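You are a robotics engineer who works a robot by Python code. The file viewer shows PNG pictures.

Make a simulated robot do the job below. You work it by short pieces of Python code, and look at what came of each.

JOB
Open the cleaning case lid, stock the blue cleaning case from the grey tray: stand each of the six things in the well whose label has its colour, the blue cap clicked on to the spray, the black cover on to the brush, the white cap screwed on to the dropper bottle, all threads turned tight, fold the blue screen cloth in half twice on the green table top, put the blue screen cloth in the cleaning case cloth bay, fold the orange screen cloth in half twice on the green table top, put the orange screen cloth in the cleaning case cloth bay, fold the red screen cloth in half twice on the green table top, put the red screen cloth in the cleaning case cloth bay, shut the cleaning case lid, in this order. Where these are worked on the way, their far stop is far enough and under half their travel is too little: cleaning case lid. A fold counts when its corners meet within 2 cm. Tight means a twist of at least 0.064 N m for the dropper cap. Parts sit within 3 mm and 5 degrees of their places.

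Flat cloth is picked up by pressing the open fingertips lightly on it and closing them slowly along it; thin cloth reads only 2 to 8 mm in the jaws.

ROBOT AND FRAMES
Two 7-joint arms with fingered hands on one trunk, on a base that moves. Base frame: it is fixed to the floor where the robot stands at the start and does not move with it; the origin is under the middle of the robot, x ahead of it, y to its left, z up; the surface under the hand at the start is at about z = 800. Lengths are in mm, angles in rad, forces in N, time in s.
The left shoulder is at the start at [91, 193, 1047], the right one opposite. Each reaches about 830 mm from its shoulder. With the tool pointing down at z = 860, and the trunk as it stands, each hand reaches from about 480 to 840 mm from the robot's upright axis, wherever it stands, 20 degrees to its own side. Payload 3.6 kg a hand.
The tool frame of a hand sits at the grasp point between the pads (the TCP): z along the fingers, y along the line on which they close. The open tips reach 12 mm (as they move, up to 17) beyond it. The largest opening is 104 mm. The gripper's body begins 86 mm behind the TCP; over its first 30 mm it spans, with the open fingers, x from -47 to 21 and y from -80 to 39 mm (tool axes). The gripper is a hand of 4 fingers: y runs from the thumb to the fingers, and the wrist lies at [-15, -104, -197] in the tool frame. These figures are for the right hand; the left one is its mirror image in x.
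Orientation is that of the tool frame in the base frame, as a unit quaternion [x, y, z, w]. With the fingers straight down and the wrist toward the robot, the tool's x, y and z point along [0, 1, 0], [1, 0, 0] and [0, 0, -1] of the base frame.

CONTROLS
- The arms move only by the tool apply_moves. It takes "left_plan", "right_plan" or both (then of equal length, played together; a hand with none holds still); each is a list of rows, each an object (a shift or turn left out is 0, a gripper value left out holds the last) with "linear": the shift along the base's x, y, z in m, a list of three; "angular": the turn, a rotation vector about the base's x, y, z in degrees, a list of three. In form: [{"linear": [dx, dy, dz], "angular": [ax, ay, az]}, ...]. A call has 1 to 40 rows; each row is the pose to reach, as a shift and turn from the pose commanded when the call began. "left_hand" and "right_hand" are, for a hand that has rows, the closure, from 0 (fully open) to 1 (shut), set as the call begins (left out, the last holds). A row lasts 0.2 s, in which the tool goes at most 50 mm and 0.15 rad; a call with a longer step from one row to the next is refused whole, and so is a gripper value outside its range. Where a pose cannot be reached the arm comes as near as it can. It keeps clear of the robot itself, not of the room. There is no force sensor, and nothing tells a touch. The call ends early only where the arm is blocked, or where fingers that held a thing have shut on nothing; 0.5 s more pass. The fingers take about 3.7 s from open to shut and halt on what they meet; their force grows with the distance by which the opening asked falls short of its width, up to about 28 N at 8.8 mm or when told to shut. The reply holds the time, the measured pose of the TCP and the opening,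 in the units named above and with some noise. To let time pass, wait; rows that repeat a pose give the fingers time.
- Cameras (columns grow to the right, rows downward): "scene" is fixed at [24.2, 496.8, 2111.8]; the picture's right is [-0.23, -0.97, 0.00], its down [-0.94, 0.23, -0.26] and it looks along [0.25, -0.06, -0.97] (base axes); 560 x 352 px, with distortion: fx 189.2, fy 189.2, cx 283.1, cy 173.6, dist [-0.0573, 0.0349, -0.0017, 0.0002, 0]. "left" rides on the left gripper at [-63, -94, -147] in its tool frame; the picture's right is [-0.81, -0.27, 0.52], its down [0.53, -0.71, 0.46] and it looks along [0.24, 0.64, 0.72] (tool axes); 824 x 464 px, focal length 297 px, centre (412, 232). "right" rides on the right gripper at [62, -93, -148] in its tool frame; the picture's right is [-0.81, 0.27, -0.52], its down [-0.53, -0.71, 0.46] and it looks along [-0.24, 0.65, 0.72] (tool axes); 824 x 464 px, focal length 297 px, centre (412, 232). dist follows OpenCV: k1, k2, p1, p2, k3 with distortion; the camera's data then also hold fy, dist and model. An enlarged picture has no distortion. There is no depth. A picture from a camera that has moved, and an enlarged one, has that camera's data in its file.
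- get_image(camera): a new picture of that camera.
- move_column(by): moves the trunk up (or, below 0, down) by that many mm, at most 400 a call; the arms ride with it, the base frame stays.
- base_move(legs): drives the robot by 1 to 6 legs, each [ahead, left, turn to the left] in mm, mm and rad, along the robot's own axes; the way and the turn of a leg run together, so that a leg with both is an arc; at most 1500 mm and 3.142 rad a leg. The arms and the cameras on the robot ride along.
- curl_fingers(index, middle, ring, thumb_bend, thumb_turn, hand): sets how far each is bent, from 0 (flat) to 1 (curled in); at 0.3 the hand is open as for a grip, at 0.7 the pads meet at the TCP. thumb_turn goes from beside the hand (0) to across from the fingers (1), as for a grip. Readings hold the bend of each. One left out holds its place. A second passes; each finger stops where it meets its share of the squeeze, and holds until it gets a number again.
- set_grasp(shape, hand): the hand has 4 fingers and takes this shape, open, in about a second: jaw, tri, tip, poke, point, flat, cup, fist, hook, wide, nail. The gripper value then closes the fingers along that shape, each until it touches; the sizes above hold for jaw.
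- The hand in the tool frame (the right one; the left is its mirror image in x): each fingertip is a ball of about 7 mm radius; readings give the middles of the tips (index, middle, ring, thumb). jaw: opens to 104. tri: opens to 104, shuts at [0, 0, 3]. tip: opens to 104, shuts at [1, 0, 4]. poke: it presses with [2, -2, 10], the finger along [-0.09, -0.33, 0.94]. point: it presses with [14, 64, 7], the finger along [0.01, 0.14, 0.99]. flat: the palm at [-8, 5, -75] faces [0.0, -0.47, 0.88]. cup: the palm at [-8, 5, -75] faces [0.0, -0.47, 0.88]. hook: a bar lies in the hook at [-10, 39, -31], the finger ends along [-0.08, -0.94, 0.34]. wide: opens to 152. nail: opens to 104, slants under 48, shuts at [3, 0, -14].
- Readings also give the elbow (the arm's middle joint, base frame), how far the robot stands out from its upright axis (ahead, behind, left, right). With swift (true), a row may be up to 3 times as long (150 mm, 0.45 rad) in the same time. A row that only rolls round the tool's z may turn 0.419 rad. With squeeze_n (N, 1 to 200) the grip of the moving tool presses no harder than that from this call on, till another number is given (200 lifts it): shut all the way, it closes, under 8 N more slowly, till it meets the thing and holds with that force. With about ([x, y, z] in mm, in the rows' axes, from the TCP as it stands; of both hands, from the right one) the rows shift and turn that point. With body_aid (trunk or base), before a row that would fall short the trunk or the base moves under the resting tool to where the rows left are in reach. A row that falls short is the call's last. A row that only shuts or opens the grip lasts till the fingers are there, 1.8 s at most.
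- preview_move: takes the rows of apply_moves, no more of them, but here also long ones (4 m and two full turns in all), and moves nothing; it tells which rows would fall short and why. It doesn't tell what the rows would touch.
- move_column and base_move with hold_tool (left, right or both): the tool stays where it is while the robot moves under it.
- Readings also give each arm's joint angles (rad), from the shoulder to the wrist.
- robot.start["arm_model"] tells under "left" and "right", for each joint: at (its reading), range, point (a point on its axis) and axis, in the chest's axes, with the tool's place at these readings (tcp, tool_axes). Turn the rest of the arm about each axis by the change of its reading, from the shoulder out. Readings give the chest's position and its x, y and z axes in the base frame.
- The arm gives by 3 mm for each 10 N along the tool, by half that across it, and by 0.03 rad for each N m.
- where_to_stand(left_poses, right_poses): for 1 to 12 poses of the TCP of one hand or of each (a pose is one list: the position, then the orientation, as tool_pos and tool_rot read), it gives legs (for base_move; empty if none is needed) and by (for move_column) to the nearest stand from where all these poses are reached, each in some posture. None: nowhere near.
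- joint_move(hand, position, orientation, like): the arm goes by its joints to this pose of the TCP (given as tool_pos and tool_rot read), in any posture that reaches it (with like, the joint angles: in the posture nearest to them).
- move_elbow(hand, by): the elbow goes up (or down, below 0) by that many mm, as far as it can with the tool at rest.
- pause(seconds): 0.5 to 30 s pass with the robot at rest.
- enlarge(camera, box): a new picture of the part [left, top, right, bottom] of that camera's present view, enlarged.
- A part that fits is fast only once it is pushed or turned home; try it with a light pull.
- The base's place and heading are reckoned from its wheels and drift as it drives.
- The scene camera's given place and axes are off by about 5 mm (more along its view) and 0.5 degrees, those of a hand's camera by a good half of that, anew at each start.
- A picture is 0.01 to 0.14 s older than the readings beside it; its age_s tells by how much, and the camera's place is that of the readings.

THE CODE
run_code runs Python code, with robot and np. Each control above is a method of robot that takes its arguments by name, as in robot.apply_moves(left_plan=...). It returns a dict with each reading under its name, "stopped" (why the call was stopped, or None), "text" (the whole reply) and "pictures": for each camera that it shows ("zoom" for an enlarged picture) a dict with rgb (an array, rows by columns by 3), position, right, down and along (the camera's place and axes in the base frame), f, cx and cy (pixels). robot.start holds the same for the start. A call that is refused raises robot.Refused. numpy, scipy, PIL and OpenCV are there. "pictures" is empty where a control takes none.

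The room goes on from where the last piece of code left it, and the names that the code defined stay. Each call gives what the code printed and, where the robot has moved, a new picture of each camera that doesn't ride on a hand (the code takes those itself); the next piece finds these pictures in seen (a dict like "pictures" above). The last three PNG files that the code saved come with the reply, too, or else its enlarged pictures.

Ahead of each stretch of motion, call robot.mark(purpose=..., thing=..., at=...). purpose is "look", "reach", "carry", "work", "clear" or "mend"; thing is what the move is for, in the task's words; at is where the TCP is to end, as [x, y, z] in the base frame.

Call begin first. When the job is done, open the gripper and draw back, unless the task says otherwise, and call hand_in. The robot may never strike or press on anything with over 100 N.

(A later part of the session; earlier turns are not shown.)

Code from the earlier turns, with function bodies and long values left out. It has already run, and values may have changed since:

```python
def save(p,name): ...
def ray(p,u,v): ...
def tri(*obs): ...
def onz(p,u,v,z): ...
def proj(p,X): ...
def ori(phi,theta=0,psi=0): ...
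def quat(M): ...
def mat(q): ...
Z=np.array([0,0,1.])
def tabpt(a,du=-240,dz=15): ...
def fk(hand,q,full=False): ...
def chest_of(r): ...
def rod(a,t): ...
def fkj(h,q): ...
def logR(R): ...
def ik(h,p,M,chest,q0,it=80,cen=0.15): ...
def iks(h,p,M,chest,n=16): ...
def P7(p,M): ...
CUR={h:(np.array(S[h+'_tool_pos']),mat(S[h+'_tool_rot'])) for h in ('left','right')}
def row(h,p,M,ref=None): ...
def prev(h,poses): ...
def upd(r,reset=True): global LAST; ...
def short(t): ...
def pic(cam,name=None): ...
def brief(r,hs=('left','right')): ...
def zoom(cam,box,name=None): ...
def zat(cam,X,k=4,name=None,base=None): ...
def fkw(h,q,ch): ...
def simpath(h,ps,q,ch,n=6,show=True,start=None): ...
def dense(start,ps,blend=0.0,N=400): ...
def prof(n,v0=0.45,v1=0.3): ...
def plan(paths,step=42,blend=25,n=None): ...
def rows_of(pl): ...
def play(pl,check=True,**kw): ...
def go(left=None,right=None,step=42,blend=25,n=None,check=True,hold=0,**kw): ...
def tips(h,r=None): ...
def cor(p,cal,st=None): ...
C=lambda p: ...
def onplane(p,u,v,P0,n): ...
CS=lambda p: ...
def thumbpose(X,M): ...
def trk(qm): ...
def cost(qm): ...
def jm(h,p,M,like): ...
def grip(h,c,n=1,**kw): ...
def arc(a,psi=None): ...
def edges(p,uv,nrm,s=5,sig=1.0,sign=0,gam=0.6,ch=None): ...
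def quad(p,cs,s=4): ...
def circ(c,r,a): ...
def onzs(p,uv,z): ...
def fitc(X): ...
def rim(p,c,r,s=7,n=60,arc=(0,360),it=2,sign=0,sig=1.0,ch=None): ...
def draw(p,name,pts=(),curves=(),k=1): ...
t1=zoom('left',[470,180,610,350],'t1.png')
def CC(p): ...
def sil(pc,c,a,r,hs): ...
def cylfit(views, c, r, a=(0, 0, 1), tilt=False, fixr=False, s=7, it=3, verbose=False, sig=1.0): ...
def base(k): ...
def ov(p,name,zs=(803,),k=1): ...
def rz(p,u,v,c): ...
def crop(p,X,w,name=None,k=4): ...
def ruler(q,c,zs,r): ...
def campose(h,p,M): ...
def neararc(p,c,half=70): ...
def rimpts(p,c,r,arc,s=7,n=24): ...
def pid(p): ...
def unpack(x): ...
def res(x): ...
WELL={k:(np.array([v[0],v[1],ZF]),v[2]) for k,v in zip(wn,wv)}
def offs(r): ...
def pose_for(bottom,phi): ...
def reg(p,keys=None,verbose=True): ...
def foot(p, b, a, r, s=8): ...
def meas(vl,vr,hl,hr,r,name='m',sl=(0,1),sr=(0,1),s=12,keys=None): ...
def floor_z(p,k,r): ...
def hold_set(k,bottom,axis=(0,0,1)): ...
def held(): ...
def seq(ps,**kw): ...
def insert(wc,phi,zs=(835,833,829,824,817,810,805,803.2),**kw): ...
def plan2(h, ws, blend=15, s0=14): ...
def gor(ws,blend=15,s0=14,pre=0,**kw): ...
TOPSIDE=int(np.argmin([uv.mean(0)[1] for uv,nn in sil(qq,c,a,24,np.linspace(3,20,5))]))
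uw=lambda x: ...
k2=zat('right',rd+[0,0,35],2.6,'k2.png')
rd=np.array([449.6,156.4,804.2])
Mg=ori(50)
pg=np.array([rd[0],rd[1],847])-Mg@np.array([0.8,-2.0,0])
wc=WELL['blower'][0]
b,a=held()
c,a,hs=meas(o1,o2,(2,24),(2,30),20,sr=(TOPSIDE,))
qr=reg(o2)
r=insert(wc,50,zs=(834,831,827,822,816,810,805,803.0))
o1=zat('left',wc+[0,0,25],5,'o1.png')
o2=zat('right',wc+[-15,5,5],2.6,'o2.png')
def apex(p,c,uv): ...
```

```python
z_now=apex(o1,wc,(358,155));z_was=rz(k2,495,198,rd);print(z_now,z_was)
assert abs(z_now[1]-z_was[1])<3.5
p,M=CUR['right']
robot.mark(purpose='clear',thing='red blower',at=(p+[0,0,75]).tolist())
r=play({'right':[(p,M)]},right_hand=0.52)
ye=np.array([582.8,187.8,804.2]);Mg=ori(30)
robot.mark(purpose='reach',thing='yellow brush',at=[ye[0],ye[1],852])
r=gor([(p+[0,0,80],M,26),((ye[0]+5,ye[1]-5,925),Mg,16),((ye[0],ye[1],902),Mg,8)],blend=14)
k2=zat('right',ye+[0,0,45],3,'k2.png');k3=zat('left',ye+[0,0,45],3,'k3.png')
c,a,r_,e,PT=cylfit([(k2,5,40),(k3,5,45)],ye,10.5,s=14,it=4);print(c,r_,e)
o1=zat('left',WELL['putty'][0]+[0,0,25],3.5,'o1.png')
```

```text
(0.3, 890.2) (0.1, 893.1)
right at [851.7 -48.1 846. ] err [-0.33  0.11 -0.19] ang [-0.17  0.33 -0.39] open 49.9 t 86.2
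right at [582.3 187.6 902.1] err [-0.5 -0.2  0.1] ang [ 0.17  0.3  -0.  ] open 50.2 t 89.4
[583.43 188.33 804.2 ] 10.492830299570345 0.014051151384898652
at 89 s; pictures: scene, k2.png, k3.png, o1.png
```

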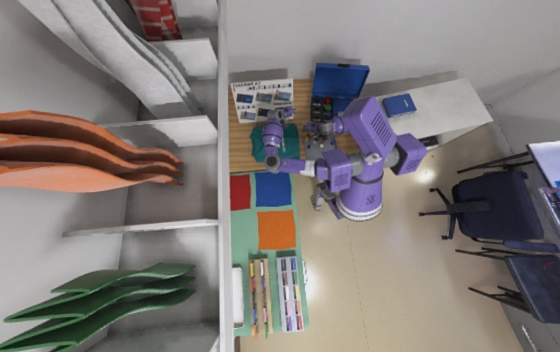

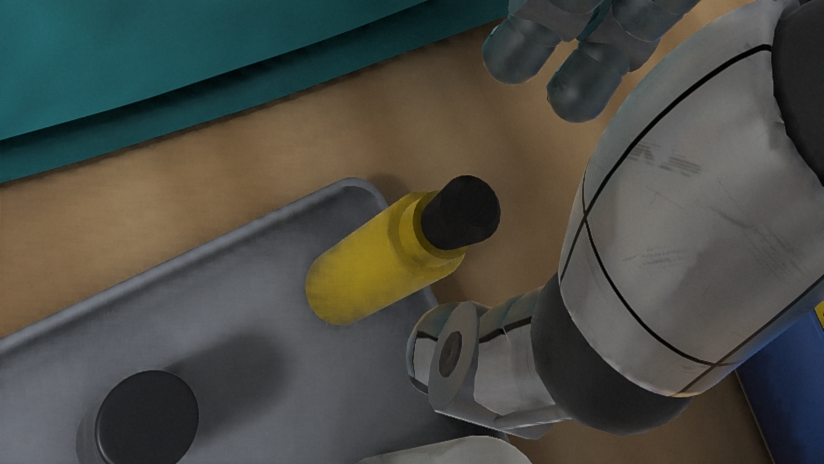

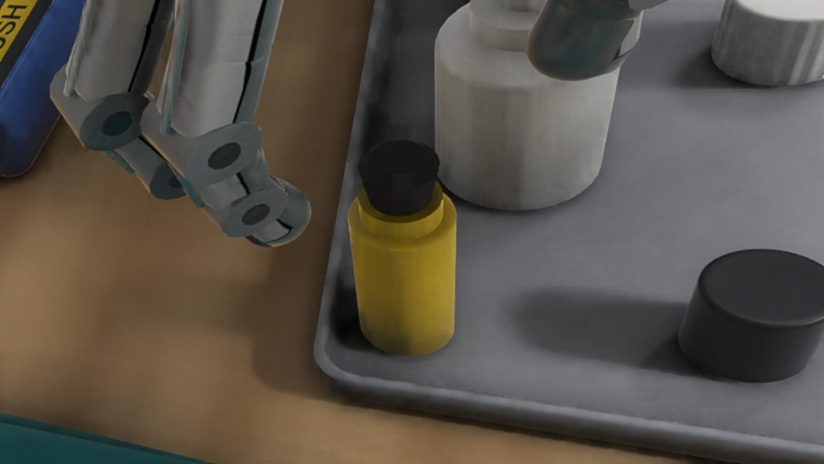

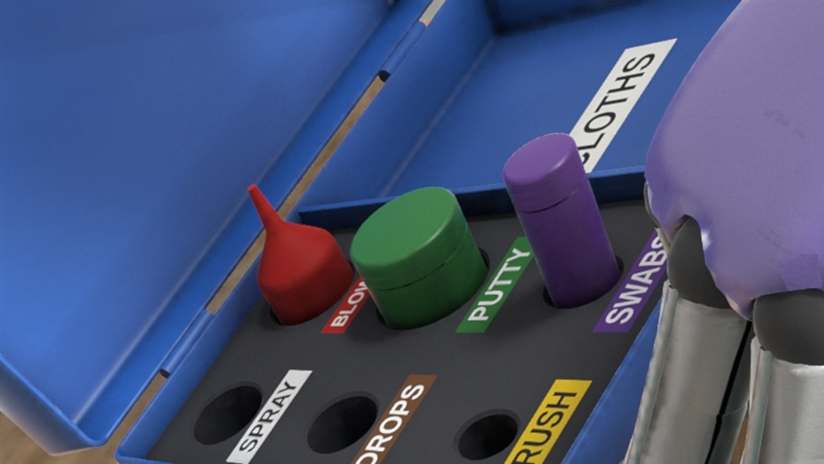

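```python
ye=c.copy();YE0=ye.copy();YV=(k2,k3)
Mg=ori(30);pg=np.array([ye[0],ye[1],852])-Mg@np.array([0.3,-1.3,0])
r=gor([(pg+[0,0,30],Mg,20),(pg,Mg,6)],blend=4,right_hand=0.66)
r=grip('right',1.0,squeeze_n=10)
assert 8<r['right_opening']<24
hold_set('yellow',ye);wc=WELL['brush'][0]
robot.mark(purpose='carry',thing='yellow brush',at=[wc[0],wc[1],852])
r=gor([(*pose_for([ye[0]+3,ye[1],845],30),28),(*pose_for([630,165,862],30),40),(*pose_for([wc[0],wc[1],862],30),16),(*pose_for([wc[0],wc[1],838],30),6)],blend=10)
print(r['right_fingertips'])
b,a=held()
o1=zat('left',b+[0,0,18],6,'o1.png');o2=zat('right',b+[-5,0,12],3.2,'o2.png')
c,a,hs=meas(o1,o2,(2,32),(2,34),10.5,sr=(TOPSIDE,));print('well',wc)
```

```text
right at [584.5 189.  850.9] err [-0.21  0.28 -1.1 ] ang [ 0.13  0.45 -0.  ] open 36.4 t 90.5
right open 10.7 tips [[10.4, 12.2, 5.6], [-8.7, 14.1, 3.8], [-25.7, -7.0, -58.7], [-0.6, -15.1, 3.3]] pos [584.3, 189.0, 851.5] t 92.2 
right at [736.9  69.3 885.4] err [ 0.03 -0.49 -0.4 ] ang [ 0.06  0.1  -0.26] open 10.4 t 94.5
[[9.0, 11.1, 4.4], [-8.2, 12.6, 3.3], [-25.1, -4.8, -65.8], [1.3, -14.2, 2.0]]
reg left [-0.32  0.06] 173 res 0.34
reg right [ 2.45 -4.16] 72 res 0.43
foot [736.29  66.93 838.  ] axis [0.8 3. ] r 10.56 res 0.02 dh [-0.1 -0.2]
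well [735.6   69.4  828.53]
at 94 s; pictures: scene, o2.png, ml.png, mr.png
```

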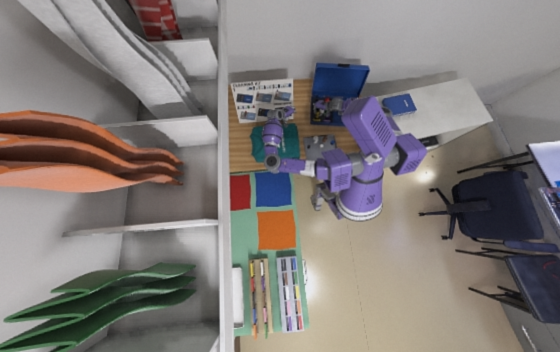

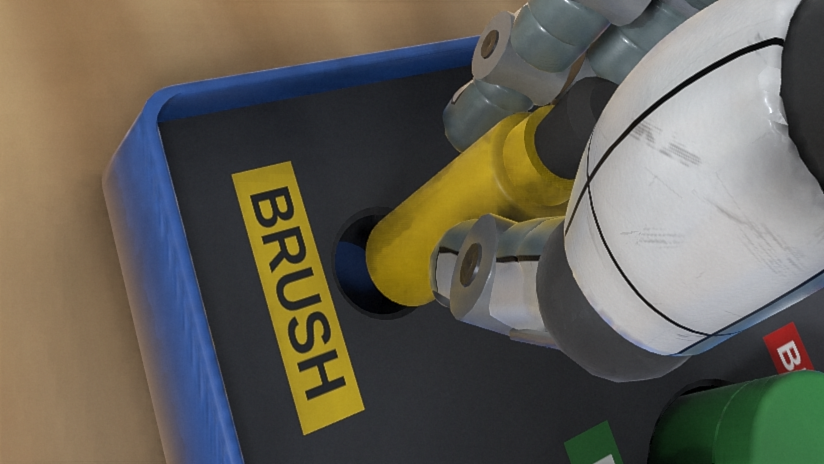

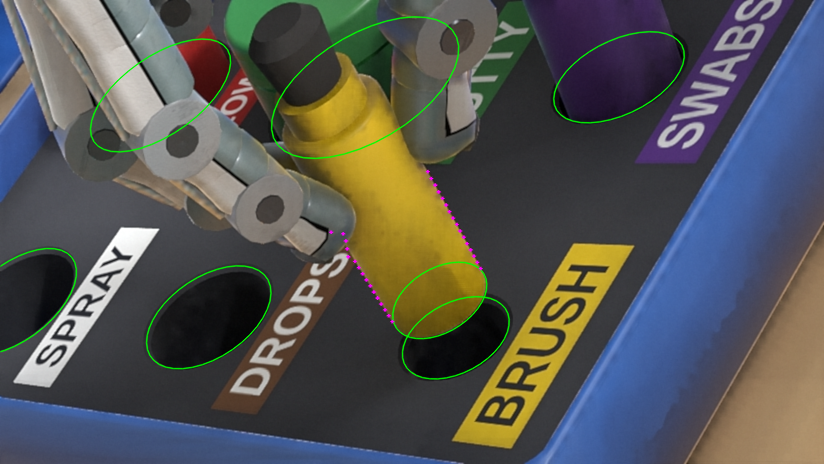

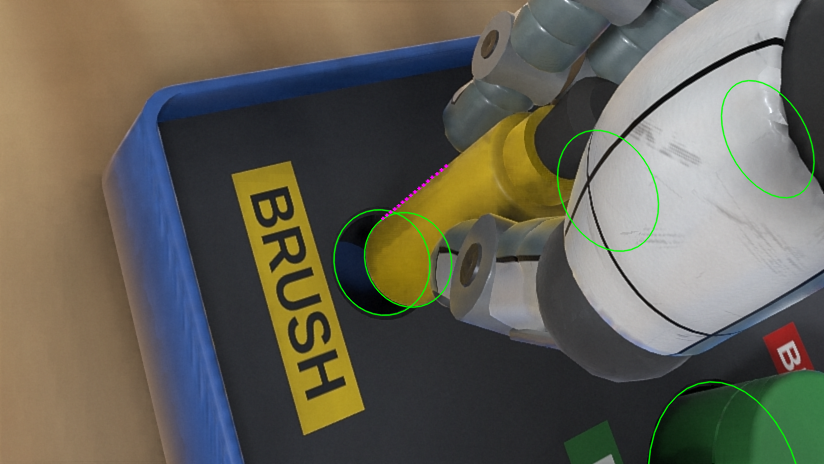

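```python
hold_set('yellow',c+a*(np.mean(hs)+0.3),a)
r=insert(wc,30,zs=(835,833,829,824,817,810,805,803.0));print(r['right_fingertips'])
o1=zat('left',wc+[0,0,25],5,'o1.png');o2=zat('right',wc+[-5,0,15],3,'o2.png')
ql=reg(o1);print(rim(ql,[wc[0],wc[1],881],6.5,s=10,arc=(-110,10),it=3,n=20)[:2])
```

```text
right at [735.5  70.2 850.9] err [-0.01  0.48  0.16] ang [-0.1   0.17 -0.25] open 10.7 t 96.3
[[9.0, 11.1, 4.4], [-8.9, 13.9, 3.3], [-25.1, -4.8, -65.8], [0.6, -14.4, 3.3]]
reg left [-0.25  0.52] 172 res 0.25
(array([738.47,  65.16, 881.  ]), np.float64(5.226996650867732))
at 96 s; pictures: scene, o1.png, o2.png
```

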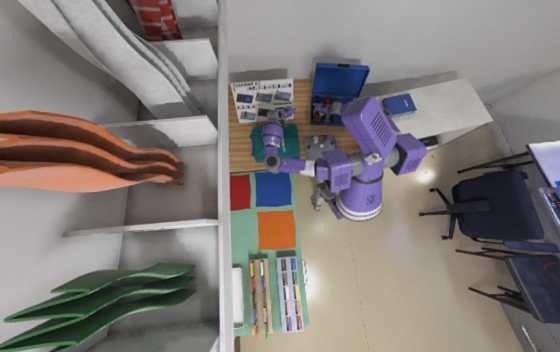

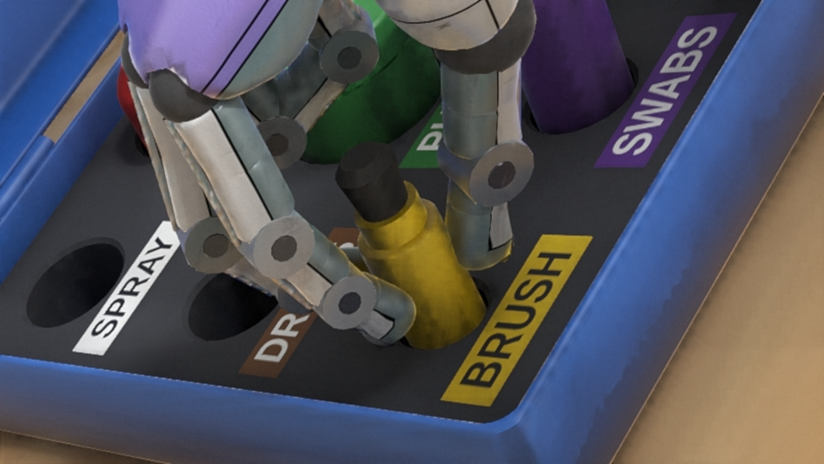

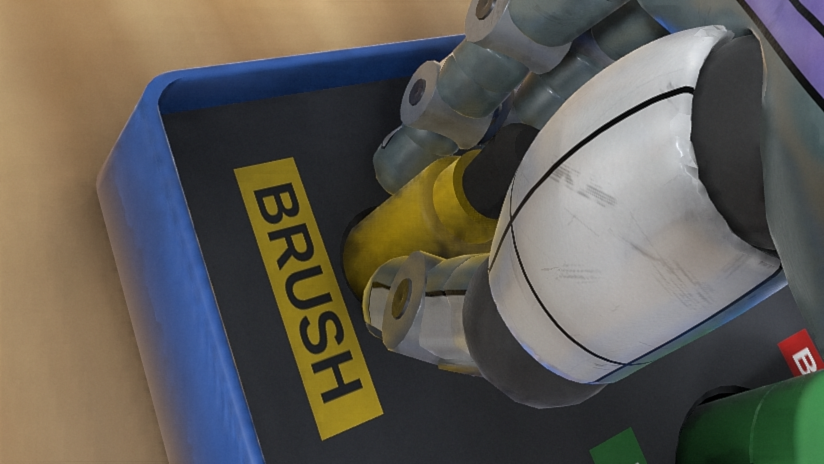

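```python
z_now=apex(o1,wc,(367,166));z_was=rz(YV[1],399,157,YE0);print(z_now,z_was)
assert abs(z_now[1]-z_was[1])<3
p,M=CUR['right']
robot.mark(purpose='clear',thing='yellow brush',at=(p+[0,0,65]).tolist())
r=play({'right':[(p,M)]},right_hand=0.55)
br=np.array([546.9,61.5,804.2]);Mg=ori(30)
robot.mark(purpose='reach',thing='brown dropper bottle',at=[br[0],br[1],845])
r=gor([(p+[0,0,68],M,24),((br[0]+5,br[1],920),Mg,16),((br[0],br[1],902),Mg,8)],blend=12)
k2=zat('right',br+[0,0,45],3,'k2.png');k3=zat('left',br+[0,0,45],4,'k3.png')
c,a,r_,e,PT=cylfit([(k2,5,38),(t1,5,38)],br,15.5,s=14,it=4);print(c,r_,e)
o1=zat('left',WELL['brush'][0]+[0,0,25],5,'o1.png')
```

```text
(0.0, 881.1) (0.3, 885.7)
Traceback (most recent call last):
  File "code74", line 3, in <module>
    assert abs(z_now[1]-z_was[1])<3
           ^^^^^^^^^^^^^^^^^^^^^^^^
AssertionError
at 96 s; pictures: none, as the robot has not moved
```

```python
p,M=CUR['right']
robot.mark(purpose='clear',thing='yellow brush',at=(p+[0,0,65]).tolist())
r=play({'right':[(p,M)]},right_hand=0.55)
br=np.array([546.9,61.5,804.2]);Mg=ori(30)
robot.mark(purpose='reach',thing='brown dropper bottle',at=[br[0],br[1],845])
r=gor([(p+[0,0,68],M,24),((br[0]+5,br[1],920),Mg,16),((br[0],br[1],902),Mg,8)],blend=12)
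k2=zat('right',br+[0,0,45],3,'k2.png')
c,a,r_,e,PT=cylfit([(k2,5,38),(t1,5,38)],br,15.5,s=14,it=4);print(c,r_,e)
o1=zat('left',WELL['brush'][0]+[0,0,25],5,'o1.png')
```

```text
right at [735.3  69.9 850.4] err [-0.21  0.18 -0.34] ang [-0.2   0.23 -0.25] open 46.8 t 97.8
right at [546.   61.7 901.4] err [-0.9  0.2 -0.6] ang [0.23 0.4  0.1 ] open 47.1 t 100.3
[546.06  62.07 804.2 ] 14.890545406919362 0.11245546858093913
at 100 s; pictures: scene, k2.png, o1.png
```

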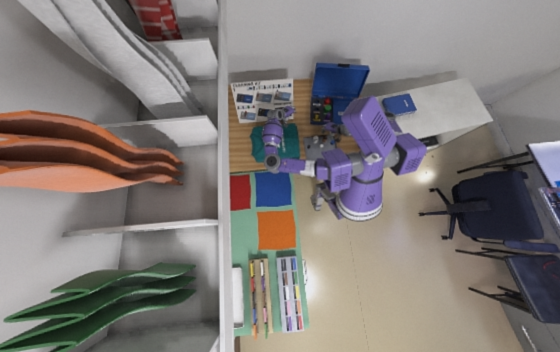

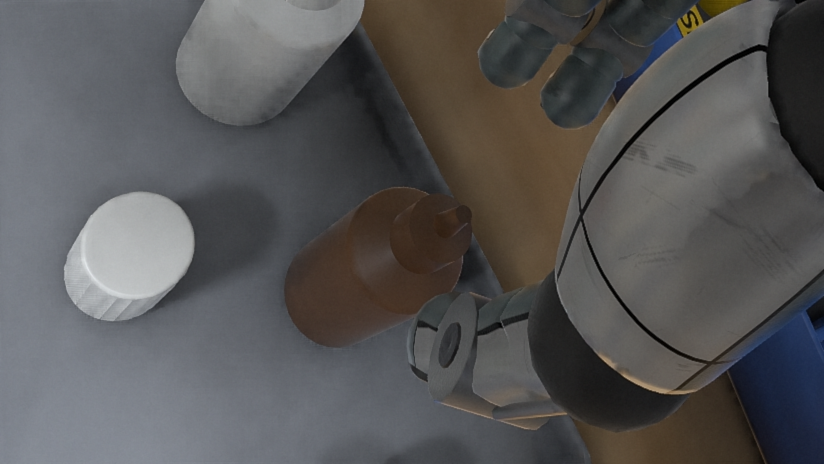

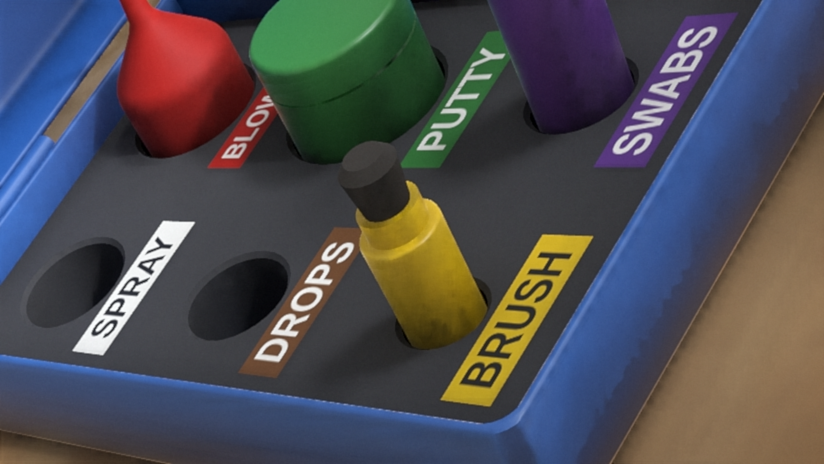

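```python
br=np.array([546.6,61.7,804.2])
Mg=ori(30);pg=np.array([br[0],br[1],845.5])-Mg@np.array([0.3,-1.6,0])
r=gor([(pg+[0,0,30],Mg,20),(pg,Mg,6)],blend=4)
r=grip('right',1.0,squeeze_n=8)
assert 15<r['right_opening']<34
hold_set('brown',br);wc=WELL['drops'][0]
robot.mark(purpose='carry',thing='brown dropper bottle',at=[wc[0],wc[1],845])
r=gor([(*pose_for([br[0]+3,br[1],850],30),30),(*pose_for([600,58,903],30),40),(*pose_for([wc[0]+2,wc[1],903],30),16),(*pose_for([wc[0],wc[1],838],30),6)],blend=12)
print(r['right_fingertips'])
b,a=held()
o1=zat('left',b+[0,0,18],6,'o1.png');o2=zat('right',b+[-15,0,12],2.8,'o2.png')
c,a,hs=meas(o1,o2,(2,24),(2,28),15.5,sr=(TOPSIDE,));print('well',wc)
```

```text
right at [547.3  62.5 844.9] err [-0.84  0.26 -0.6 ] ang [0.13 0.45 0.1 ] open 47.1 t 101.4
right open 26.0 tips [[8.5, 18.2, 4.0], [-8.6, 18.8, 3.5], [-24.4, -6.5, -59.9], [-0.2, -20.9, 2.6]] pos [547.8, 62.1, 845.1] t 103.3 
right at [805.7  48.8 879.3] err [-0.11 -0.08  0.  ] ang [ 0.07  0.35 -0.26] open 23.1 t 106.4
[[8.5, 18.2, 4.0], [-9.0, 18.1, 4.3], [-25.2, -4.0, -65.8], [-0.2, -20.9, 2.6]]
reg left [-0.15  0.3 ] 122 res 0.27
reg right [ 3.39 -3.95] 63 res 0.38
foot [804.58  48.28 838.  ] axis [1.6 0.2] r 15.6 res 0.05 dh [-0.7 -0.7]
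well [804.27  48.34 828.53]
at 106 s; pictures: scene, o2.png, ml.png, mr.png
```

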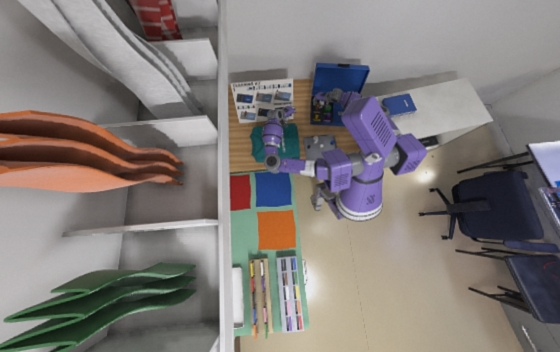

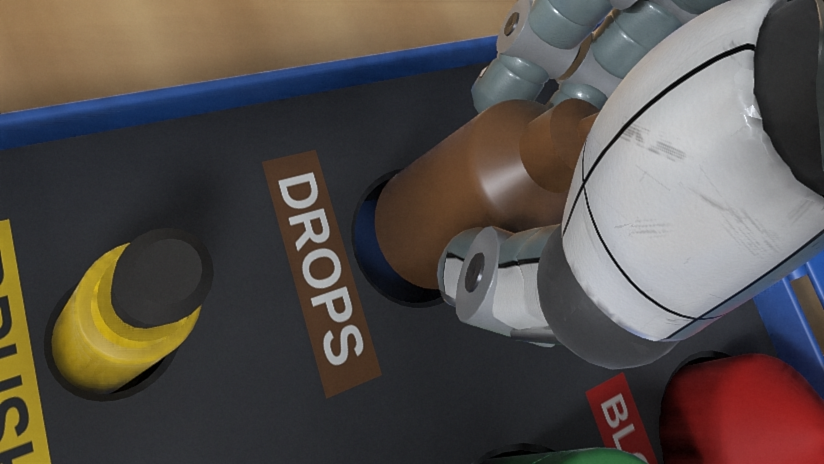

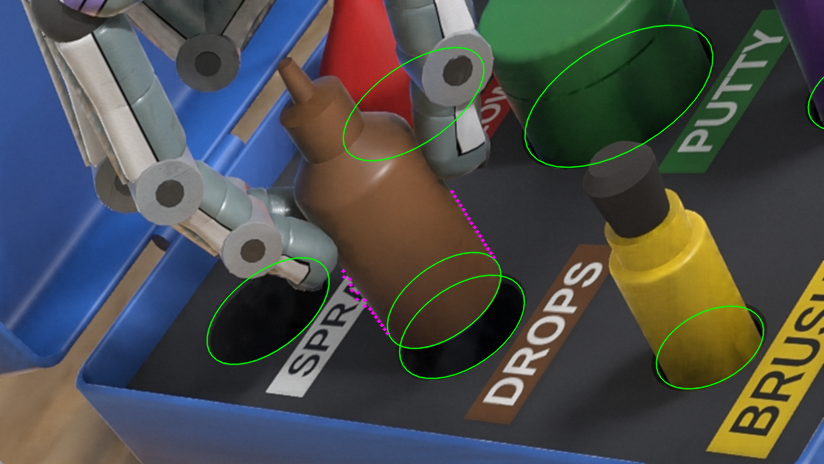

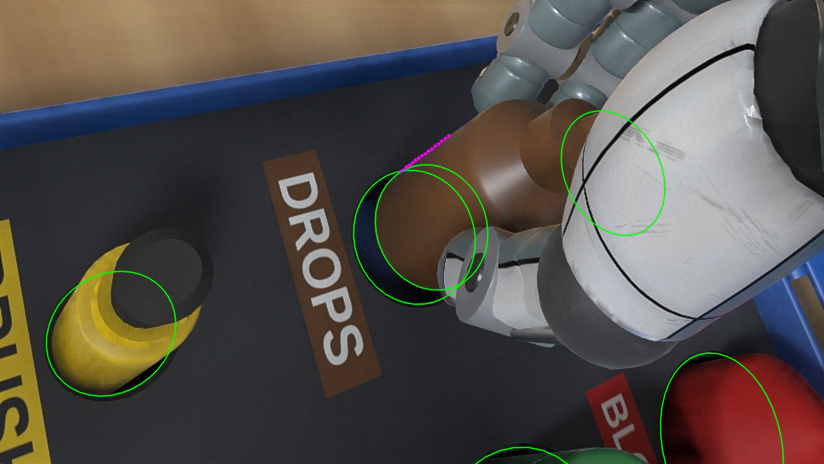

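```python
ql=reg(o1);pc=CC(ql);print(proj(pc,c+a*74.5),proj(pc,c+Z*74.5))
o,d=ray(pc,285,61);n=np.cross(d,Z);n/=np.linalg.norm(n);e=(o-(c+a*74.5))@n;print('tip off',e)
a=a+n*e/74.5;a/=np.linalg.norm(a);print(a*57.3)
hold_set('brown',c+a*(np.mean(hs)+0.3),a)
r=insert(wc,30,zs=(835,833,829,824,817,810,805,803.0));print(r['right_fingertips'])
o1=zat('left',wc+[0,0,25],5,'o1.png')
print(proj(CC(reg(o1)),[wc[0],wc[1],878.5]))
```

```text
reg left [-0.15  0.3 ] 122 res 0.27
[285.66  68.76] [293.65  65.55]
tip off 0.7886036681682224
[ 1.13 -0.19 57.29]
right at [804.8  48.6 845.1] err [ 0.11 -0.48  0.38] ang [ 0.05  0.42 -0.26] open 23.1 t 108.2
[[8.5, 18.2, 4.0], [-9.0, 18.1, 4.3], [-25.2, -4.0, -65.8], [-0.2, -20.9, 2.6]]
reg left [-0.09  0.39] 131 res 0.28
[371.8  183.01]
at 108 s; pictures: scene, o1.png
```

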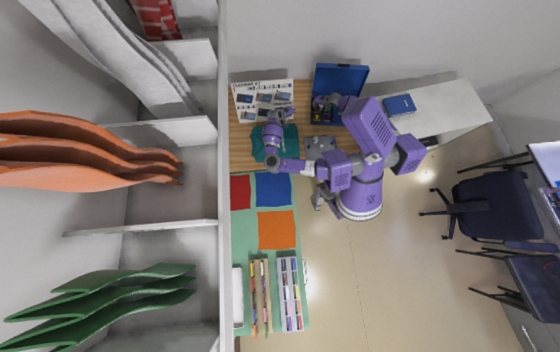

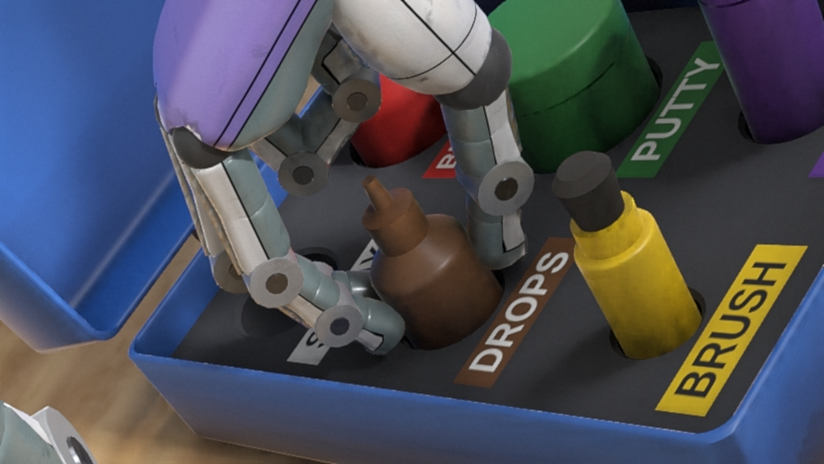

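```python
p,M=CUR['right']
robot.mark(purpose='clear',thing='brown dropper bottle',at=(p+[0,0,75]).tolist())
r=play({'right':[(p,M)]},right_hand=0.5)
wh=np.array([557.2,131.4,804.2]);Mg=ori(30)
robot.mark(purpose='reach',thing='white spray bottle',at=[wh[0],wh[1],853])
r=gor([(p+[0,0,76],M,24),((wh[0]+5,wh[1],920),Mg,16),((wh[0],wh[1],905),Mg,8)],blend=12)
k2=zat('right',wh+[0,0,45],2.8,'k2.png');k3=zat('left',wh+[0,0,45],3.5,'k3.png')
c,a,r_,e,PT=cylfit([(k2,5,38),(k3,5,45)],wh,18,s=14,it=4);print(c,r_,e)
print(prev('right',[((872,28,950),ori(30)),((874,29,852),ori(30))]))
```

```text
right at [804.6  48.6 844.3] err [-0.09 -0.48 -0.42] ang [ 0.05  0.42 -0.26] open 52.3 t 109.9
right at [556.8 131.7 904.3] err [-0.4  0.3 -0.7] ang [ 0.06  0.1  -0.26] open 51.5 t 112.8
[557.57 131.87 804.2 ] 17.94236705911144 0.020581669286313442
every row is in reach
right fingertips at the last pose, as now bent (base frame): [[899.0, 52.0, 848.0], [907.0, 38.0, 847.0], [881.0, 4.0, 907.0], [844.0, 12.0, 849.0]]
at 113 s; pictures: scene, k2.png, k3.png
```

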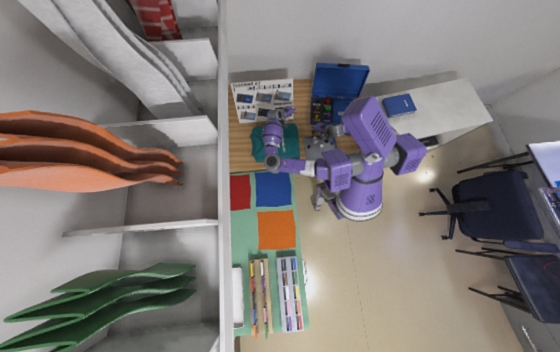

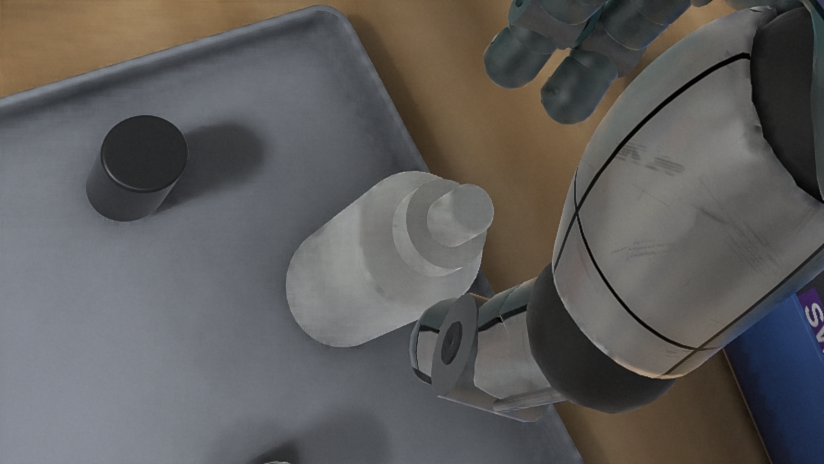

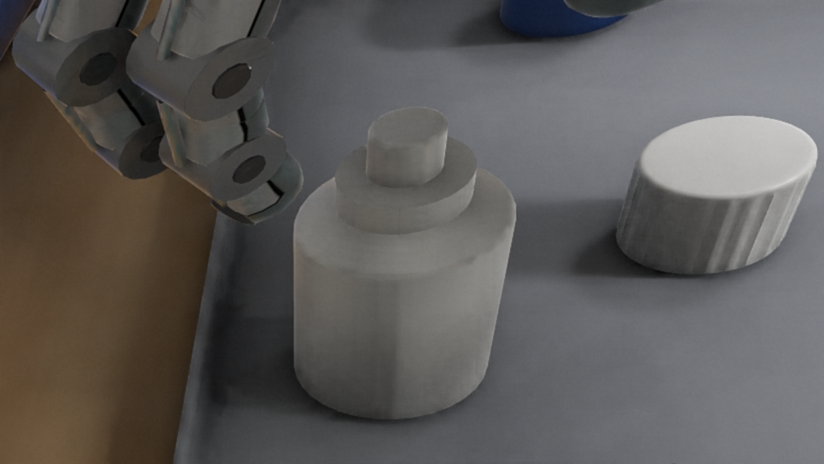

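```python
wh=c.copy();WV0=(k2,k3,wh)
Mg=ori(30);pg=np.array([wh[0],wh[1],853.5])-Mg@np.array([0.3,-1.8,0])
r=gor([(pg+[0,0,30],Mg,20),(pg,Mg,6)],blend=4)
r=grip('right',1.0,squeeze_n=12)
assert 22<r['right_opening']<40
hold_set('white',wh);wc=WELL['spray'][0]
robot.mark(purpose='carry',thing='white spray bottle',at=[wc[0],wc[1],853])
r=gor([(*pose_for([wh[0]+3,wh[1],850],30),30),(*pose_for([615,112,903],30),40),(*pose_for([wc[0]+1,wc[1],903],30),15),(*pose_for([wc[0],wc[1],838],30),6)],blend=12)
print(r['right_fingertips'])
b,a=held()
o1=zat('left',b+[-10,0,22],5.3,'o1.png');o2=zat('right',b+[-15,0,12],2.8,'o2.png')
c,a,hs=meas(o1,o2,(2,32),(2,34),18,sr=(TOPSIDE,));print('well',wc)
```

```text
right at [559.4 132.3 852.8] err [ 0.12 -0.21 -0.7 ] ang [ 0.06  0.1  -0.1 ] open 51.5 t 114.0
right open 27.3 tips [[9.5, 21.3, 4.6], [-9.2, 21.2, 3.5], [-24.8, -6.8, -59.3], [-0.2, -22.8, 3.4]] pos [559.4, 132.4, 852.8] t 115.7 
right at [873.9  28.2 886.8] err [-0.17 -0.07 -0.5 ] ang [ 0.11  0.2  -0.1 ] open 26.5 t 119.1
[[7.5, 21.4, 4.8], [-9.2, 19.6, 3.9], [-25.3, -4.0, -65.2], [1.1, -22.7, 2.4]]
reg left [-0.35  0.51] 81 res 0.22
reg right [ 3.26 -1.97] 44 res 0.69
foot [872.2   28.38 838.  ] axis [0.9 0.6] r 18.1 res 0.03 dh [-0.2  0. ]
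well [872.36  27.63 828.53]
at 119 s; pictures: scene, o2.png, ml.png, mr.png
```

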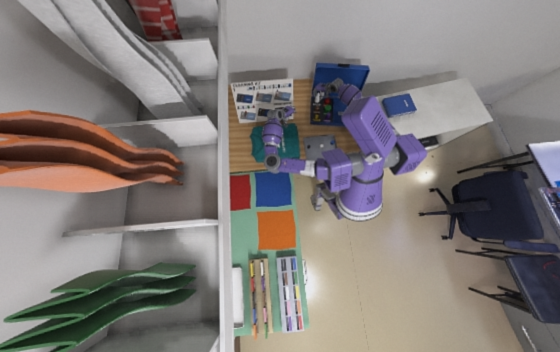

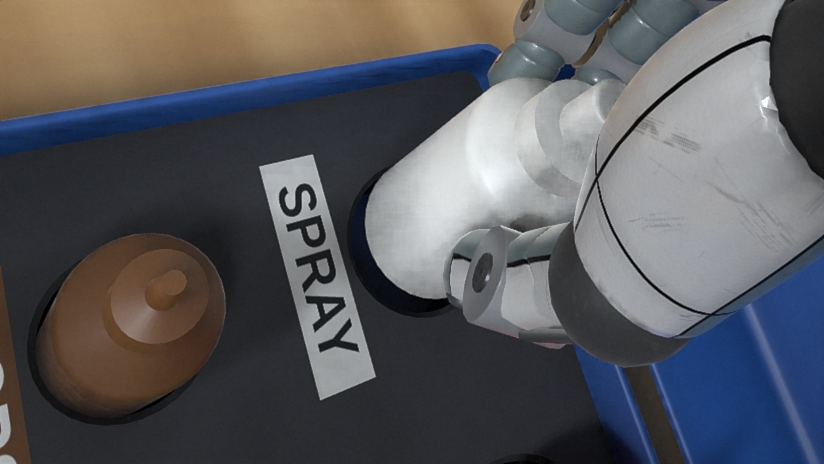

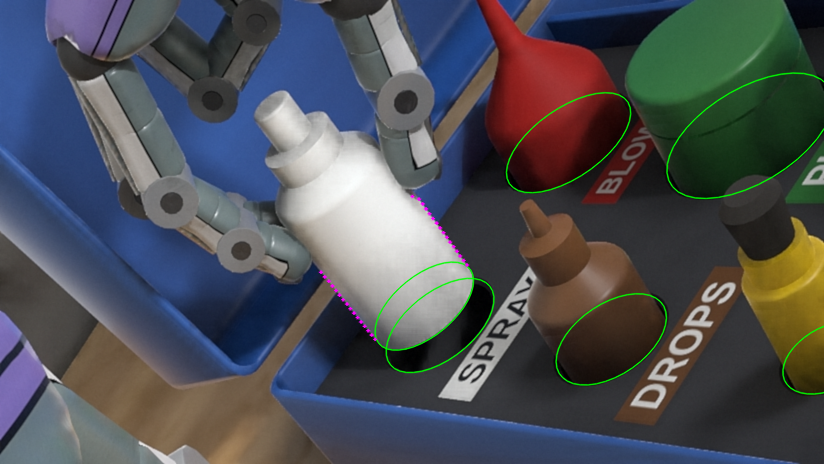

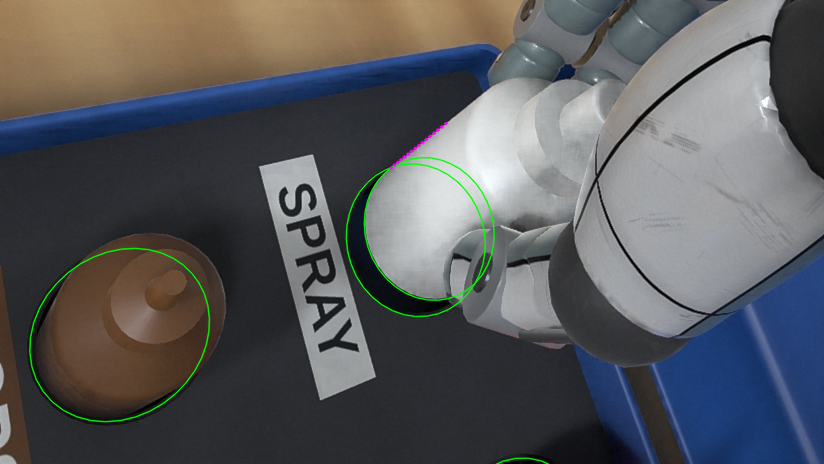

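```python
hold_set('white',c+a*(np.mean(hs)+0.3),a)
r=insert(wc,30,zs=(835,833,829,824,817,810,805,803.0));print(r['right_fingertips'])
o1=zat('left',wc+[-15,0,35],5,'o1.png')
print(proj(CC(reg(o1)),[wc[0],wc[1],884.7]))
```

```text
right at [873.4  27.3 852.3] err [-0.07  0.31  0.19] ang [-0.13  0.33 -0.  ] open 26.8 t 121.0
[[7.5, 21.4, 4.8], [-9.2, 19.6, 3.9], [-25.3, -4.0, -65.2], [0.8, -23.5, 2.7]]
reg left [-0.44  0.47] 91 res 0.28
[338.45 205.44]
at 121 s; pictures: scene, o1.png
```

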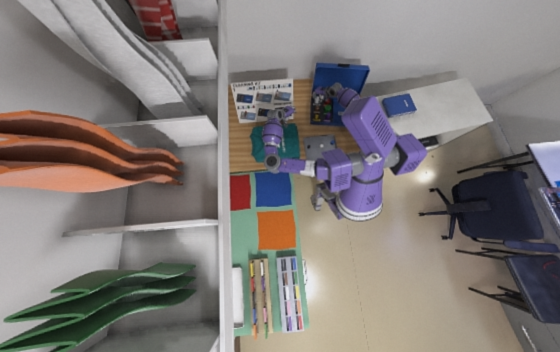

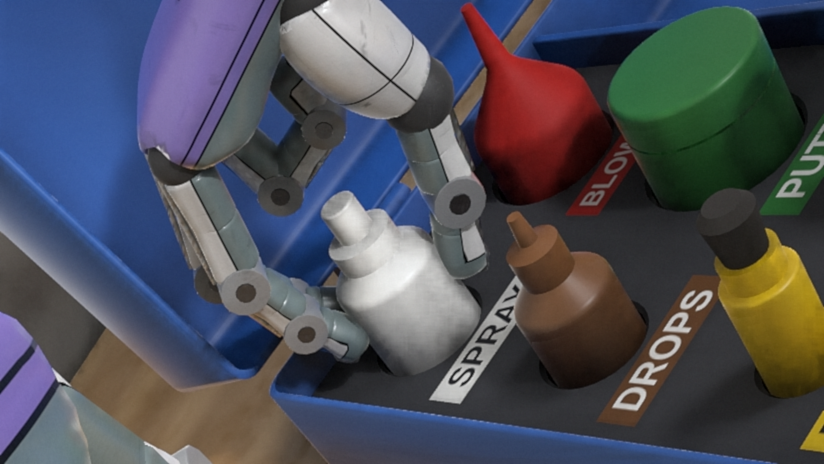

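```python
p,M=CUR['right']
robot.mark(purpose='clear',thing='white spray bottle',at=(p+[0,0,68]).tolist())
r=play({'right':[(p,M)]},right_hand=0.55)
bc=np.array([512.6,8.5,804.2]);Mg=ori(22)
robot.mark(purpose='reach',thing='blue cap',at=[bc[0],bc[1],823])
r=gor([(p+[0,0,70],M,24),((640,15,920),Mg,40),((bc[0]+3,bc[1],872),Mg,16),((bc[0],bc[1],856),Mg,8)],blend=14)
k2=zat('right',bc+[0,0,15],3.5,'k2.png');k3=zat('left',bc+[0,0,15],5,'k3.png')
c,a,r_,e,PT=cylfit([(k2,3,20),(k3,3,20)],bc,13.2,s=14,it=4);print(c,r_,e)
AV=zat('left',WELL['drops'][0]+[0,-10,40],4.5,'AV.png')
```

```text
right at [873.2  26.8 851.8] err [-0.27 -0.19 -0.31] ang [-0.17  0.49 -0.1 ] open 45.5 t 122.4
right at [512.3   8.1 855.4] err [-0.3 -0.4 -0.6] ang [ 0.06  0.09 -0.08] open 46.3 t 125.6
[513.21   9.11 804.2 ] 13.4304327993459 0.056413722831317514
at 126 s; pictures: scene, k2.png, k3.png, AV.png
```

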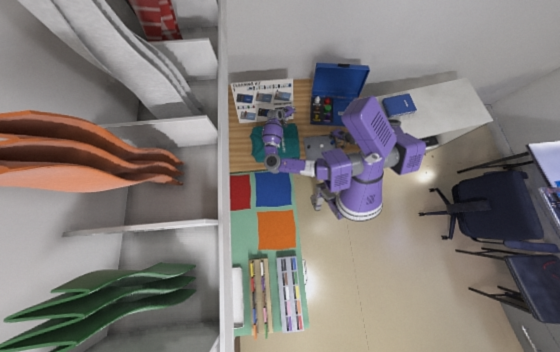

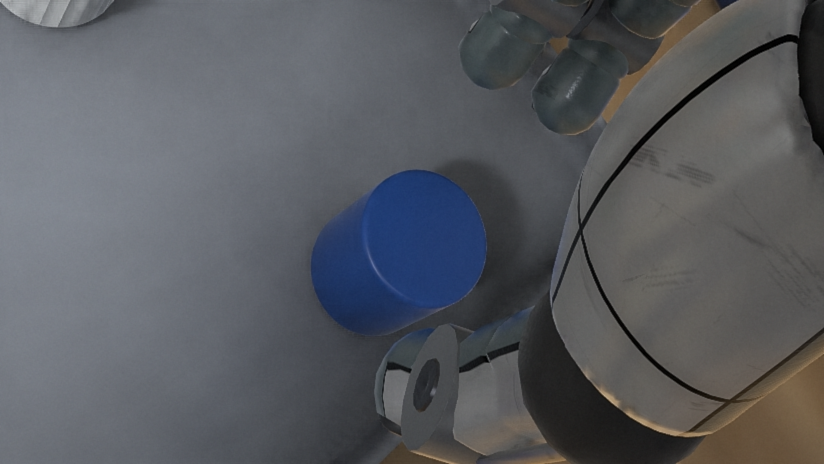

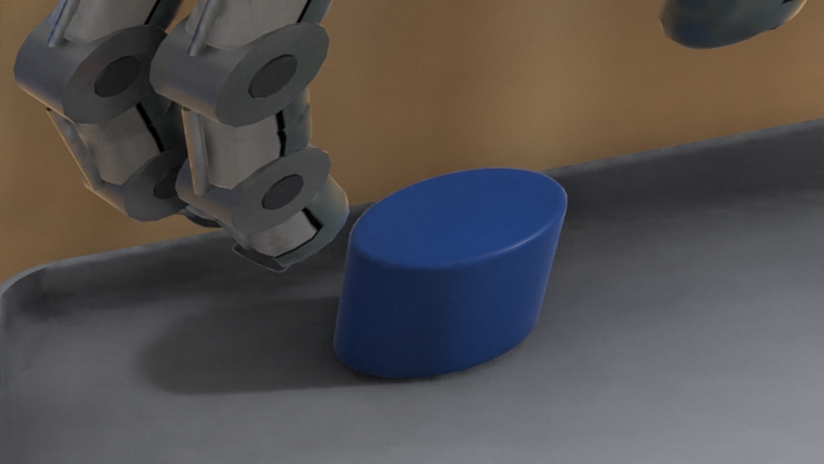

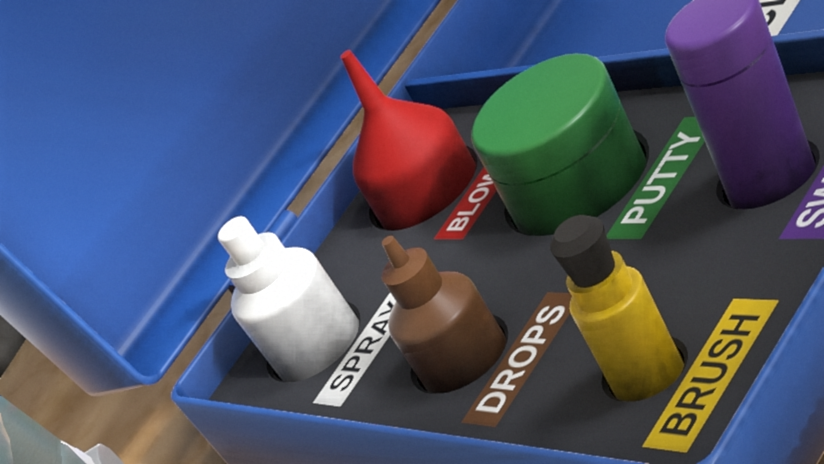

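```python
def zon(p,u,v,c,r,far=False):
    o,d=ray(CC(p),u,v);f=o[:2]-np.array(c[:2]);A=d[:2]@d[:2];B=f@d[:2];D=B*B-A*(f@f-r*r)
    t=(-B+(1 if far else -1)*np.sqrt(max(D,0)))/A;return round(float(o[2]+t*d[2]),1)
bc=c.copy()
print('cap bottom',zon(k3,410,378,bc,13.3),zon(k2,318,295,bc,13.3),'top',zon(k3,490,169,bc,12.8,True),zon(k2,480,210,bc,12.8,True))
kk=WV0[1];w0=WV0[2]
print('collar r',rz(kk,335,172,w0),rz(kk,476,165,w0),'nozzle r',rz(kk,367,135,w0),rz(kk,448,125,w0))
print('spray bottom',zon(kk,395,418,w0,17.7),'shoulder',zon(kk,400,278,w0,18),'collar bottom',zon(kk,405,233,w0,11.2),'collar top',zon(kk,405,203,w0,11.2),'top',rz(kk,408,127,w0))
kk=YV[1]
print('neck r',rz(kk,358,197,YE0),rz(kk,443,197,YE0),'bristle r',rz(kk,359,162,YE0),rz(kk,439,160,YE0))
print('brush bottom',zon(kk,405,354,YE0,10.3),'shoulder',zon(kk,402,246,YE0,10.5),'neck bottom',zon(kk,402,238,YE0,8.4),'neck top',zon(kk,401,223,YE0,8.4),'top',zon(kk,399,140,YE0,7.2,True))
```

```text
cap bottom 802.7 804.1 top 828.3 830.2
collar r (10.9, 875.2) (10.8, 874.0) nozzle r (6.1, 885.1) (5.9, 885.7)
spray bottom 805.2 shoulder 859.5 collar bottom 866.2 collar top 875.5 top (0.1, 886.1)
neck r (7.9, 870.8) (8.0, 869.3) bristle r (7.0, 885.2) (7.3, 884.1)
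brush bottom 806.3 shoulder 863.9 neck bottom 864.2 neck top 870.8 top 882.8
at 126 s; pictures: none, as the robot has not moved
```

```python
bc=np.array([513.0,8.9,804.0])
Mg=ori(22);pg=np.array([bc[0],bc[1],824.3])-Mg@np.array([0.3,-1.3,0])
r=gor([(pg+[0,0,20],Mg,16),(pg,Mg,6)],blend=4,right_hand=0.6)
r=grip('right',1.0,squeeze_n=22)
assert 10<r['right_opening']<30
hold_set('bcap',bc);wc=WELL['spray'][0]
robot.mark(purpose='carry',thing='blue cap',at=[wc[0],wc[1],885])
r=gor([(*pose_for([bc[0]+4,bc[1],840],22),30),(*pose_for([610,14,908],24),42),(*pose_for([wc[0]-4,wc[1],908],28),16),(*pose_for([wc[0],wc[1],889],28),6)],blend=12)
print(r['right_fingertips'])
b,a=held()
o1=zat('left',b+[-15,0,-18],5.3,'o1.png');o2=zat('right',b+[-15,0,-15],3,'o2.png')
```

```text
right at [514.    8.7 823.5] err [-0.32 -0.41 -0.8 ] ang [0.06 0.1  0.02] open 40.6 t 126.7
right open 18.2 tips [[9.5, 15.7, 3.8], [-8.6, 14.1, 3.2], [-24.8, -6.6, -59.5], [0.6, -18.6, 3.6]] pos [514.0, 8.7, 823.7] t 128.4 
right at [872.9  28.4 909.6] err [-0.75  0.43  0.3 ] ang [ 0.14  0.45 -0.42] open 16.4 t 131.4
[[8.0, 15.6, 3.6], [-8.8, 13.7, 4.0], [-25.0, -4.5, -64.6], [0.5, -18.1, 2.8]]
at 131 s; pictures: scene, o1.png, o2.png
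```

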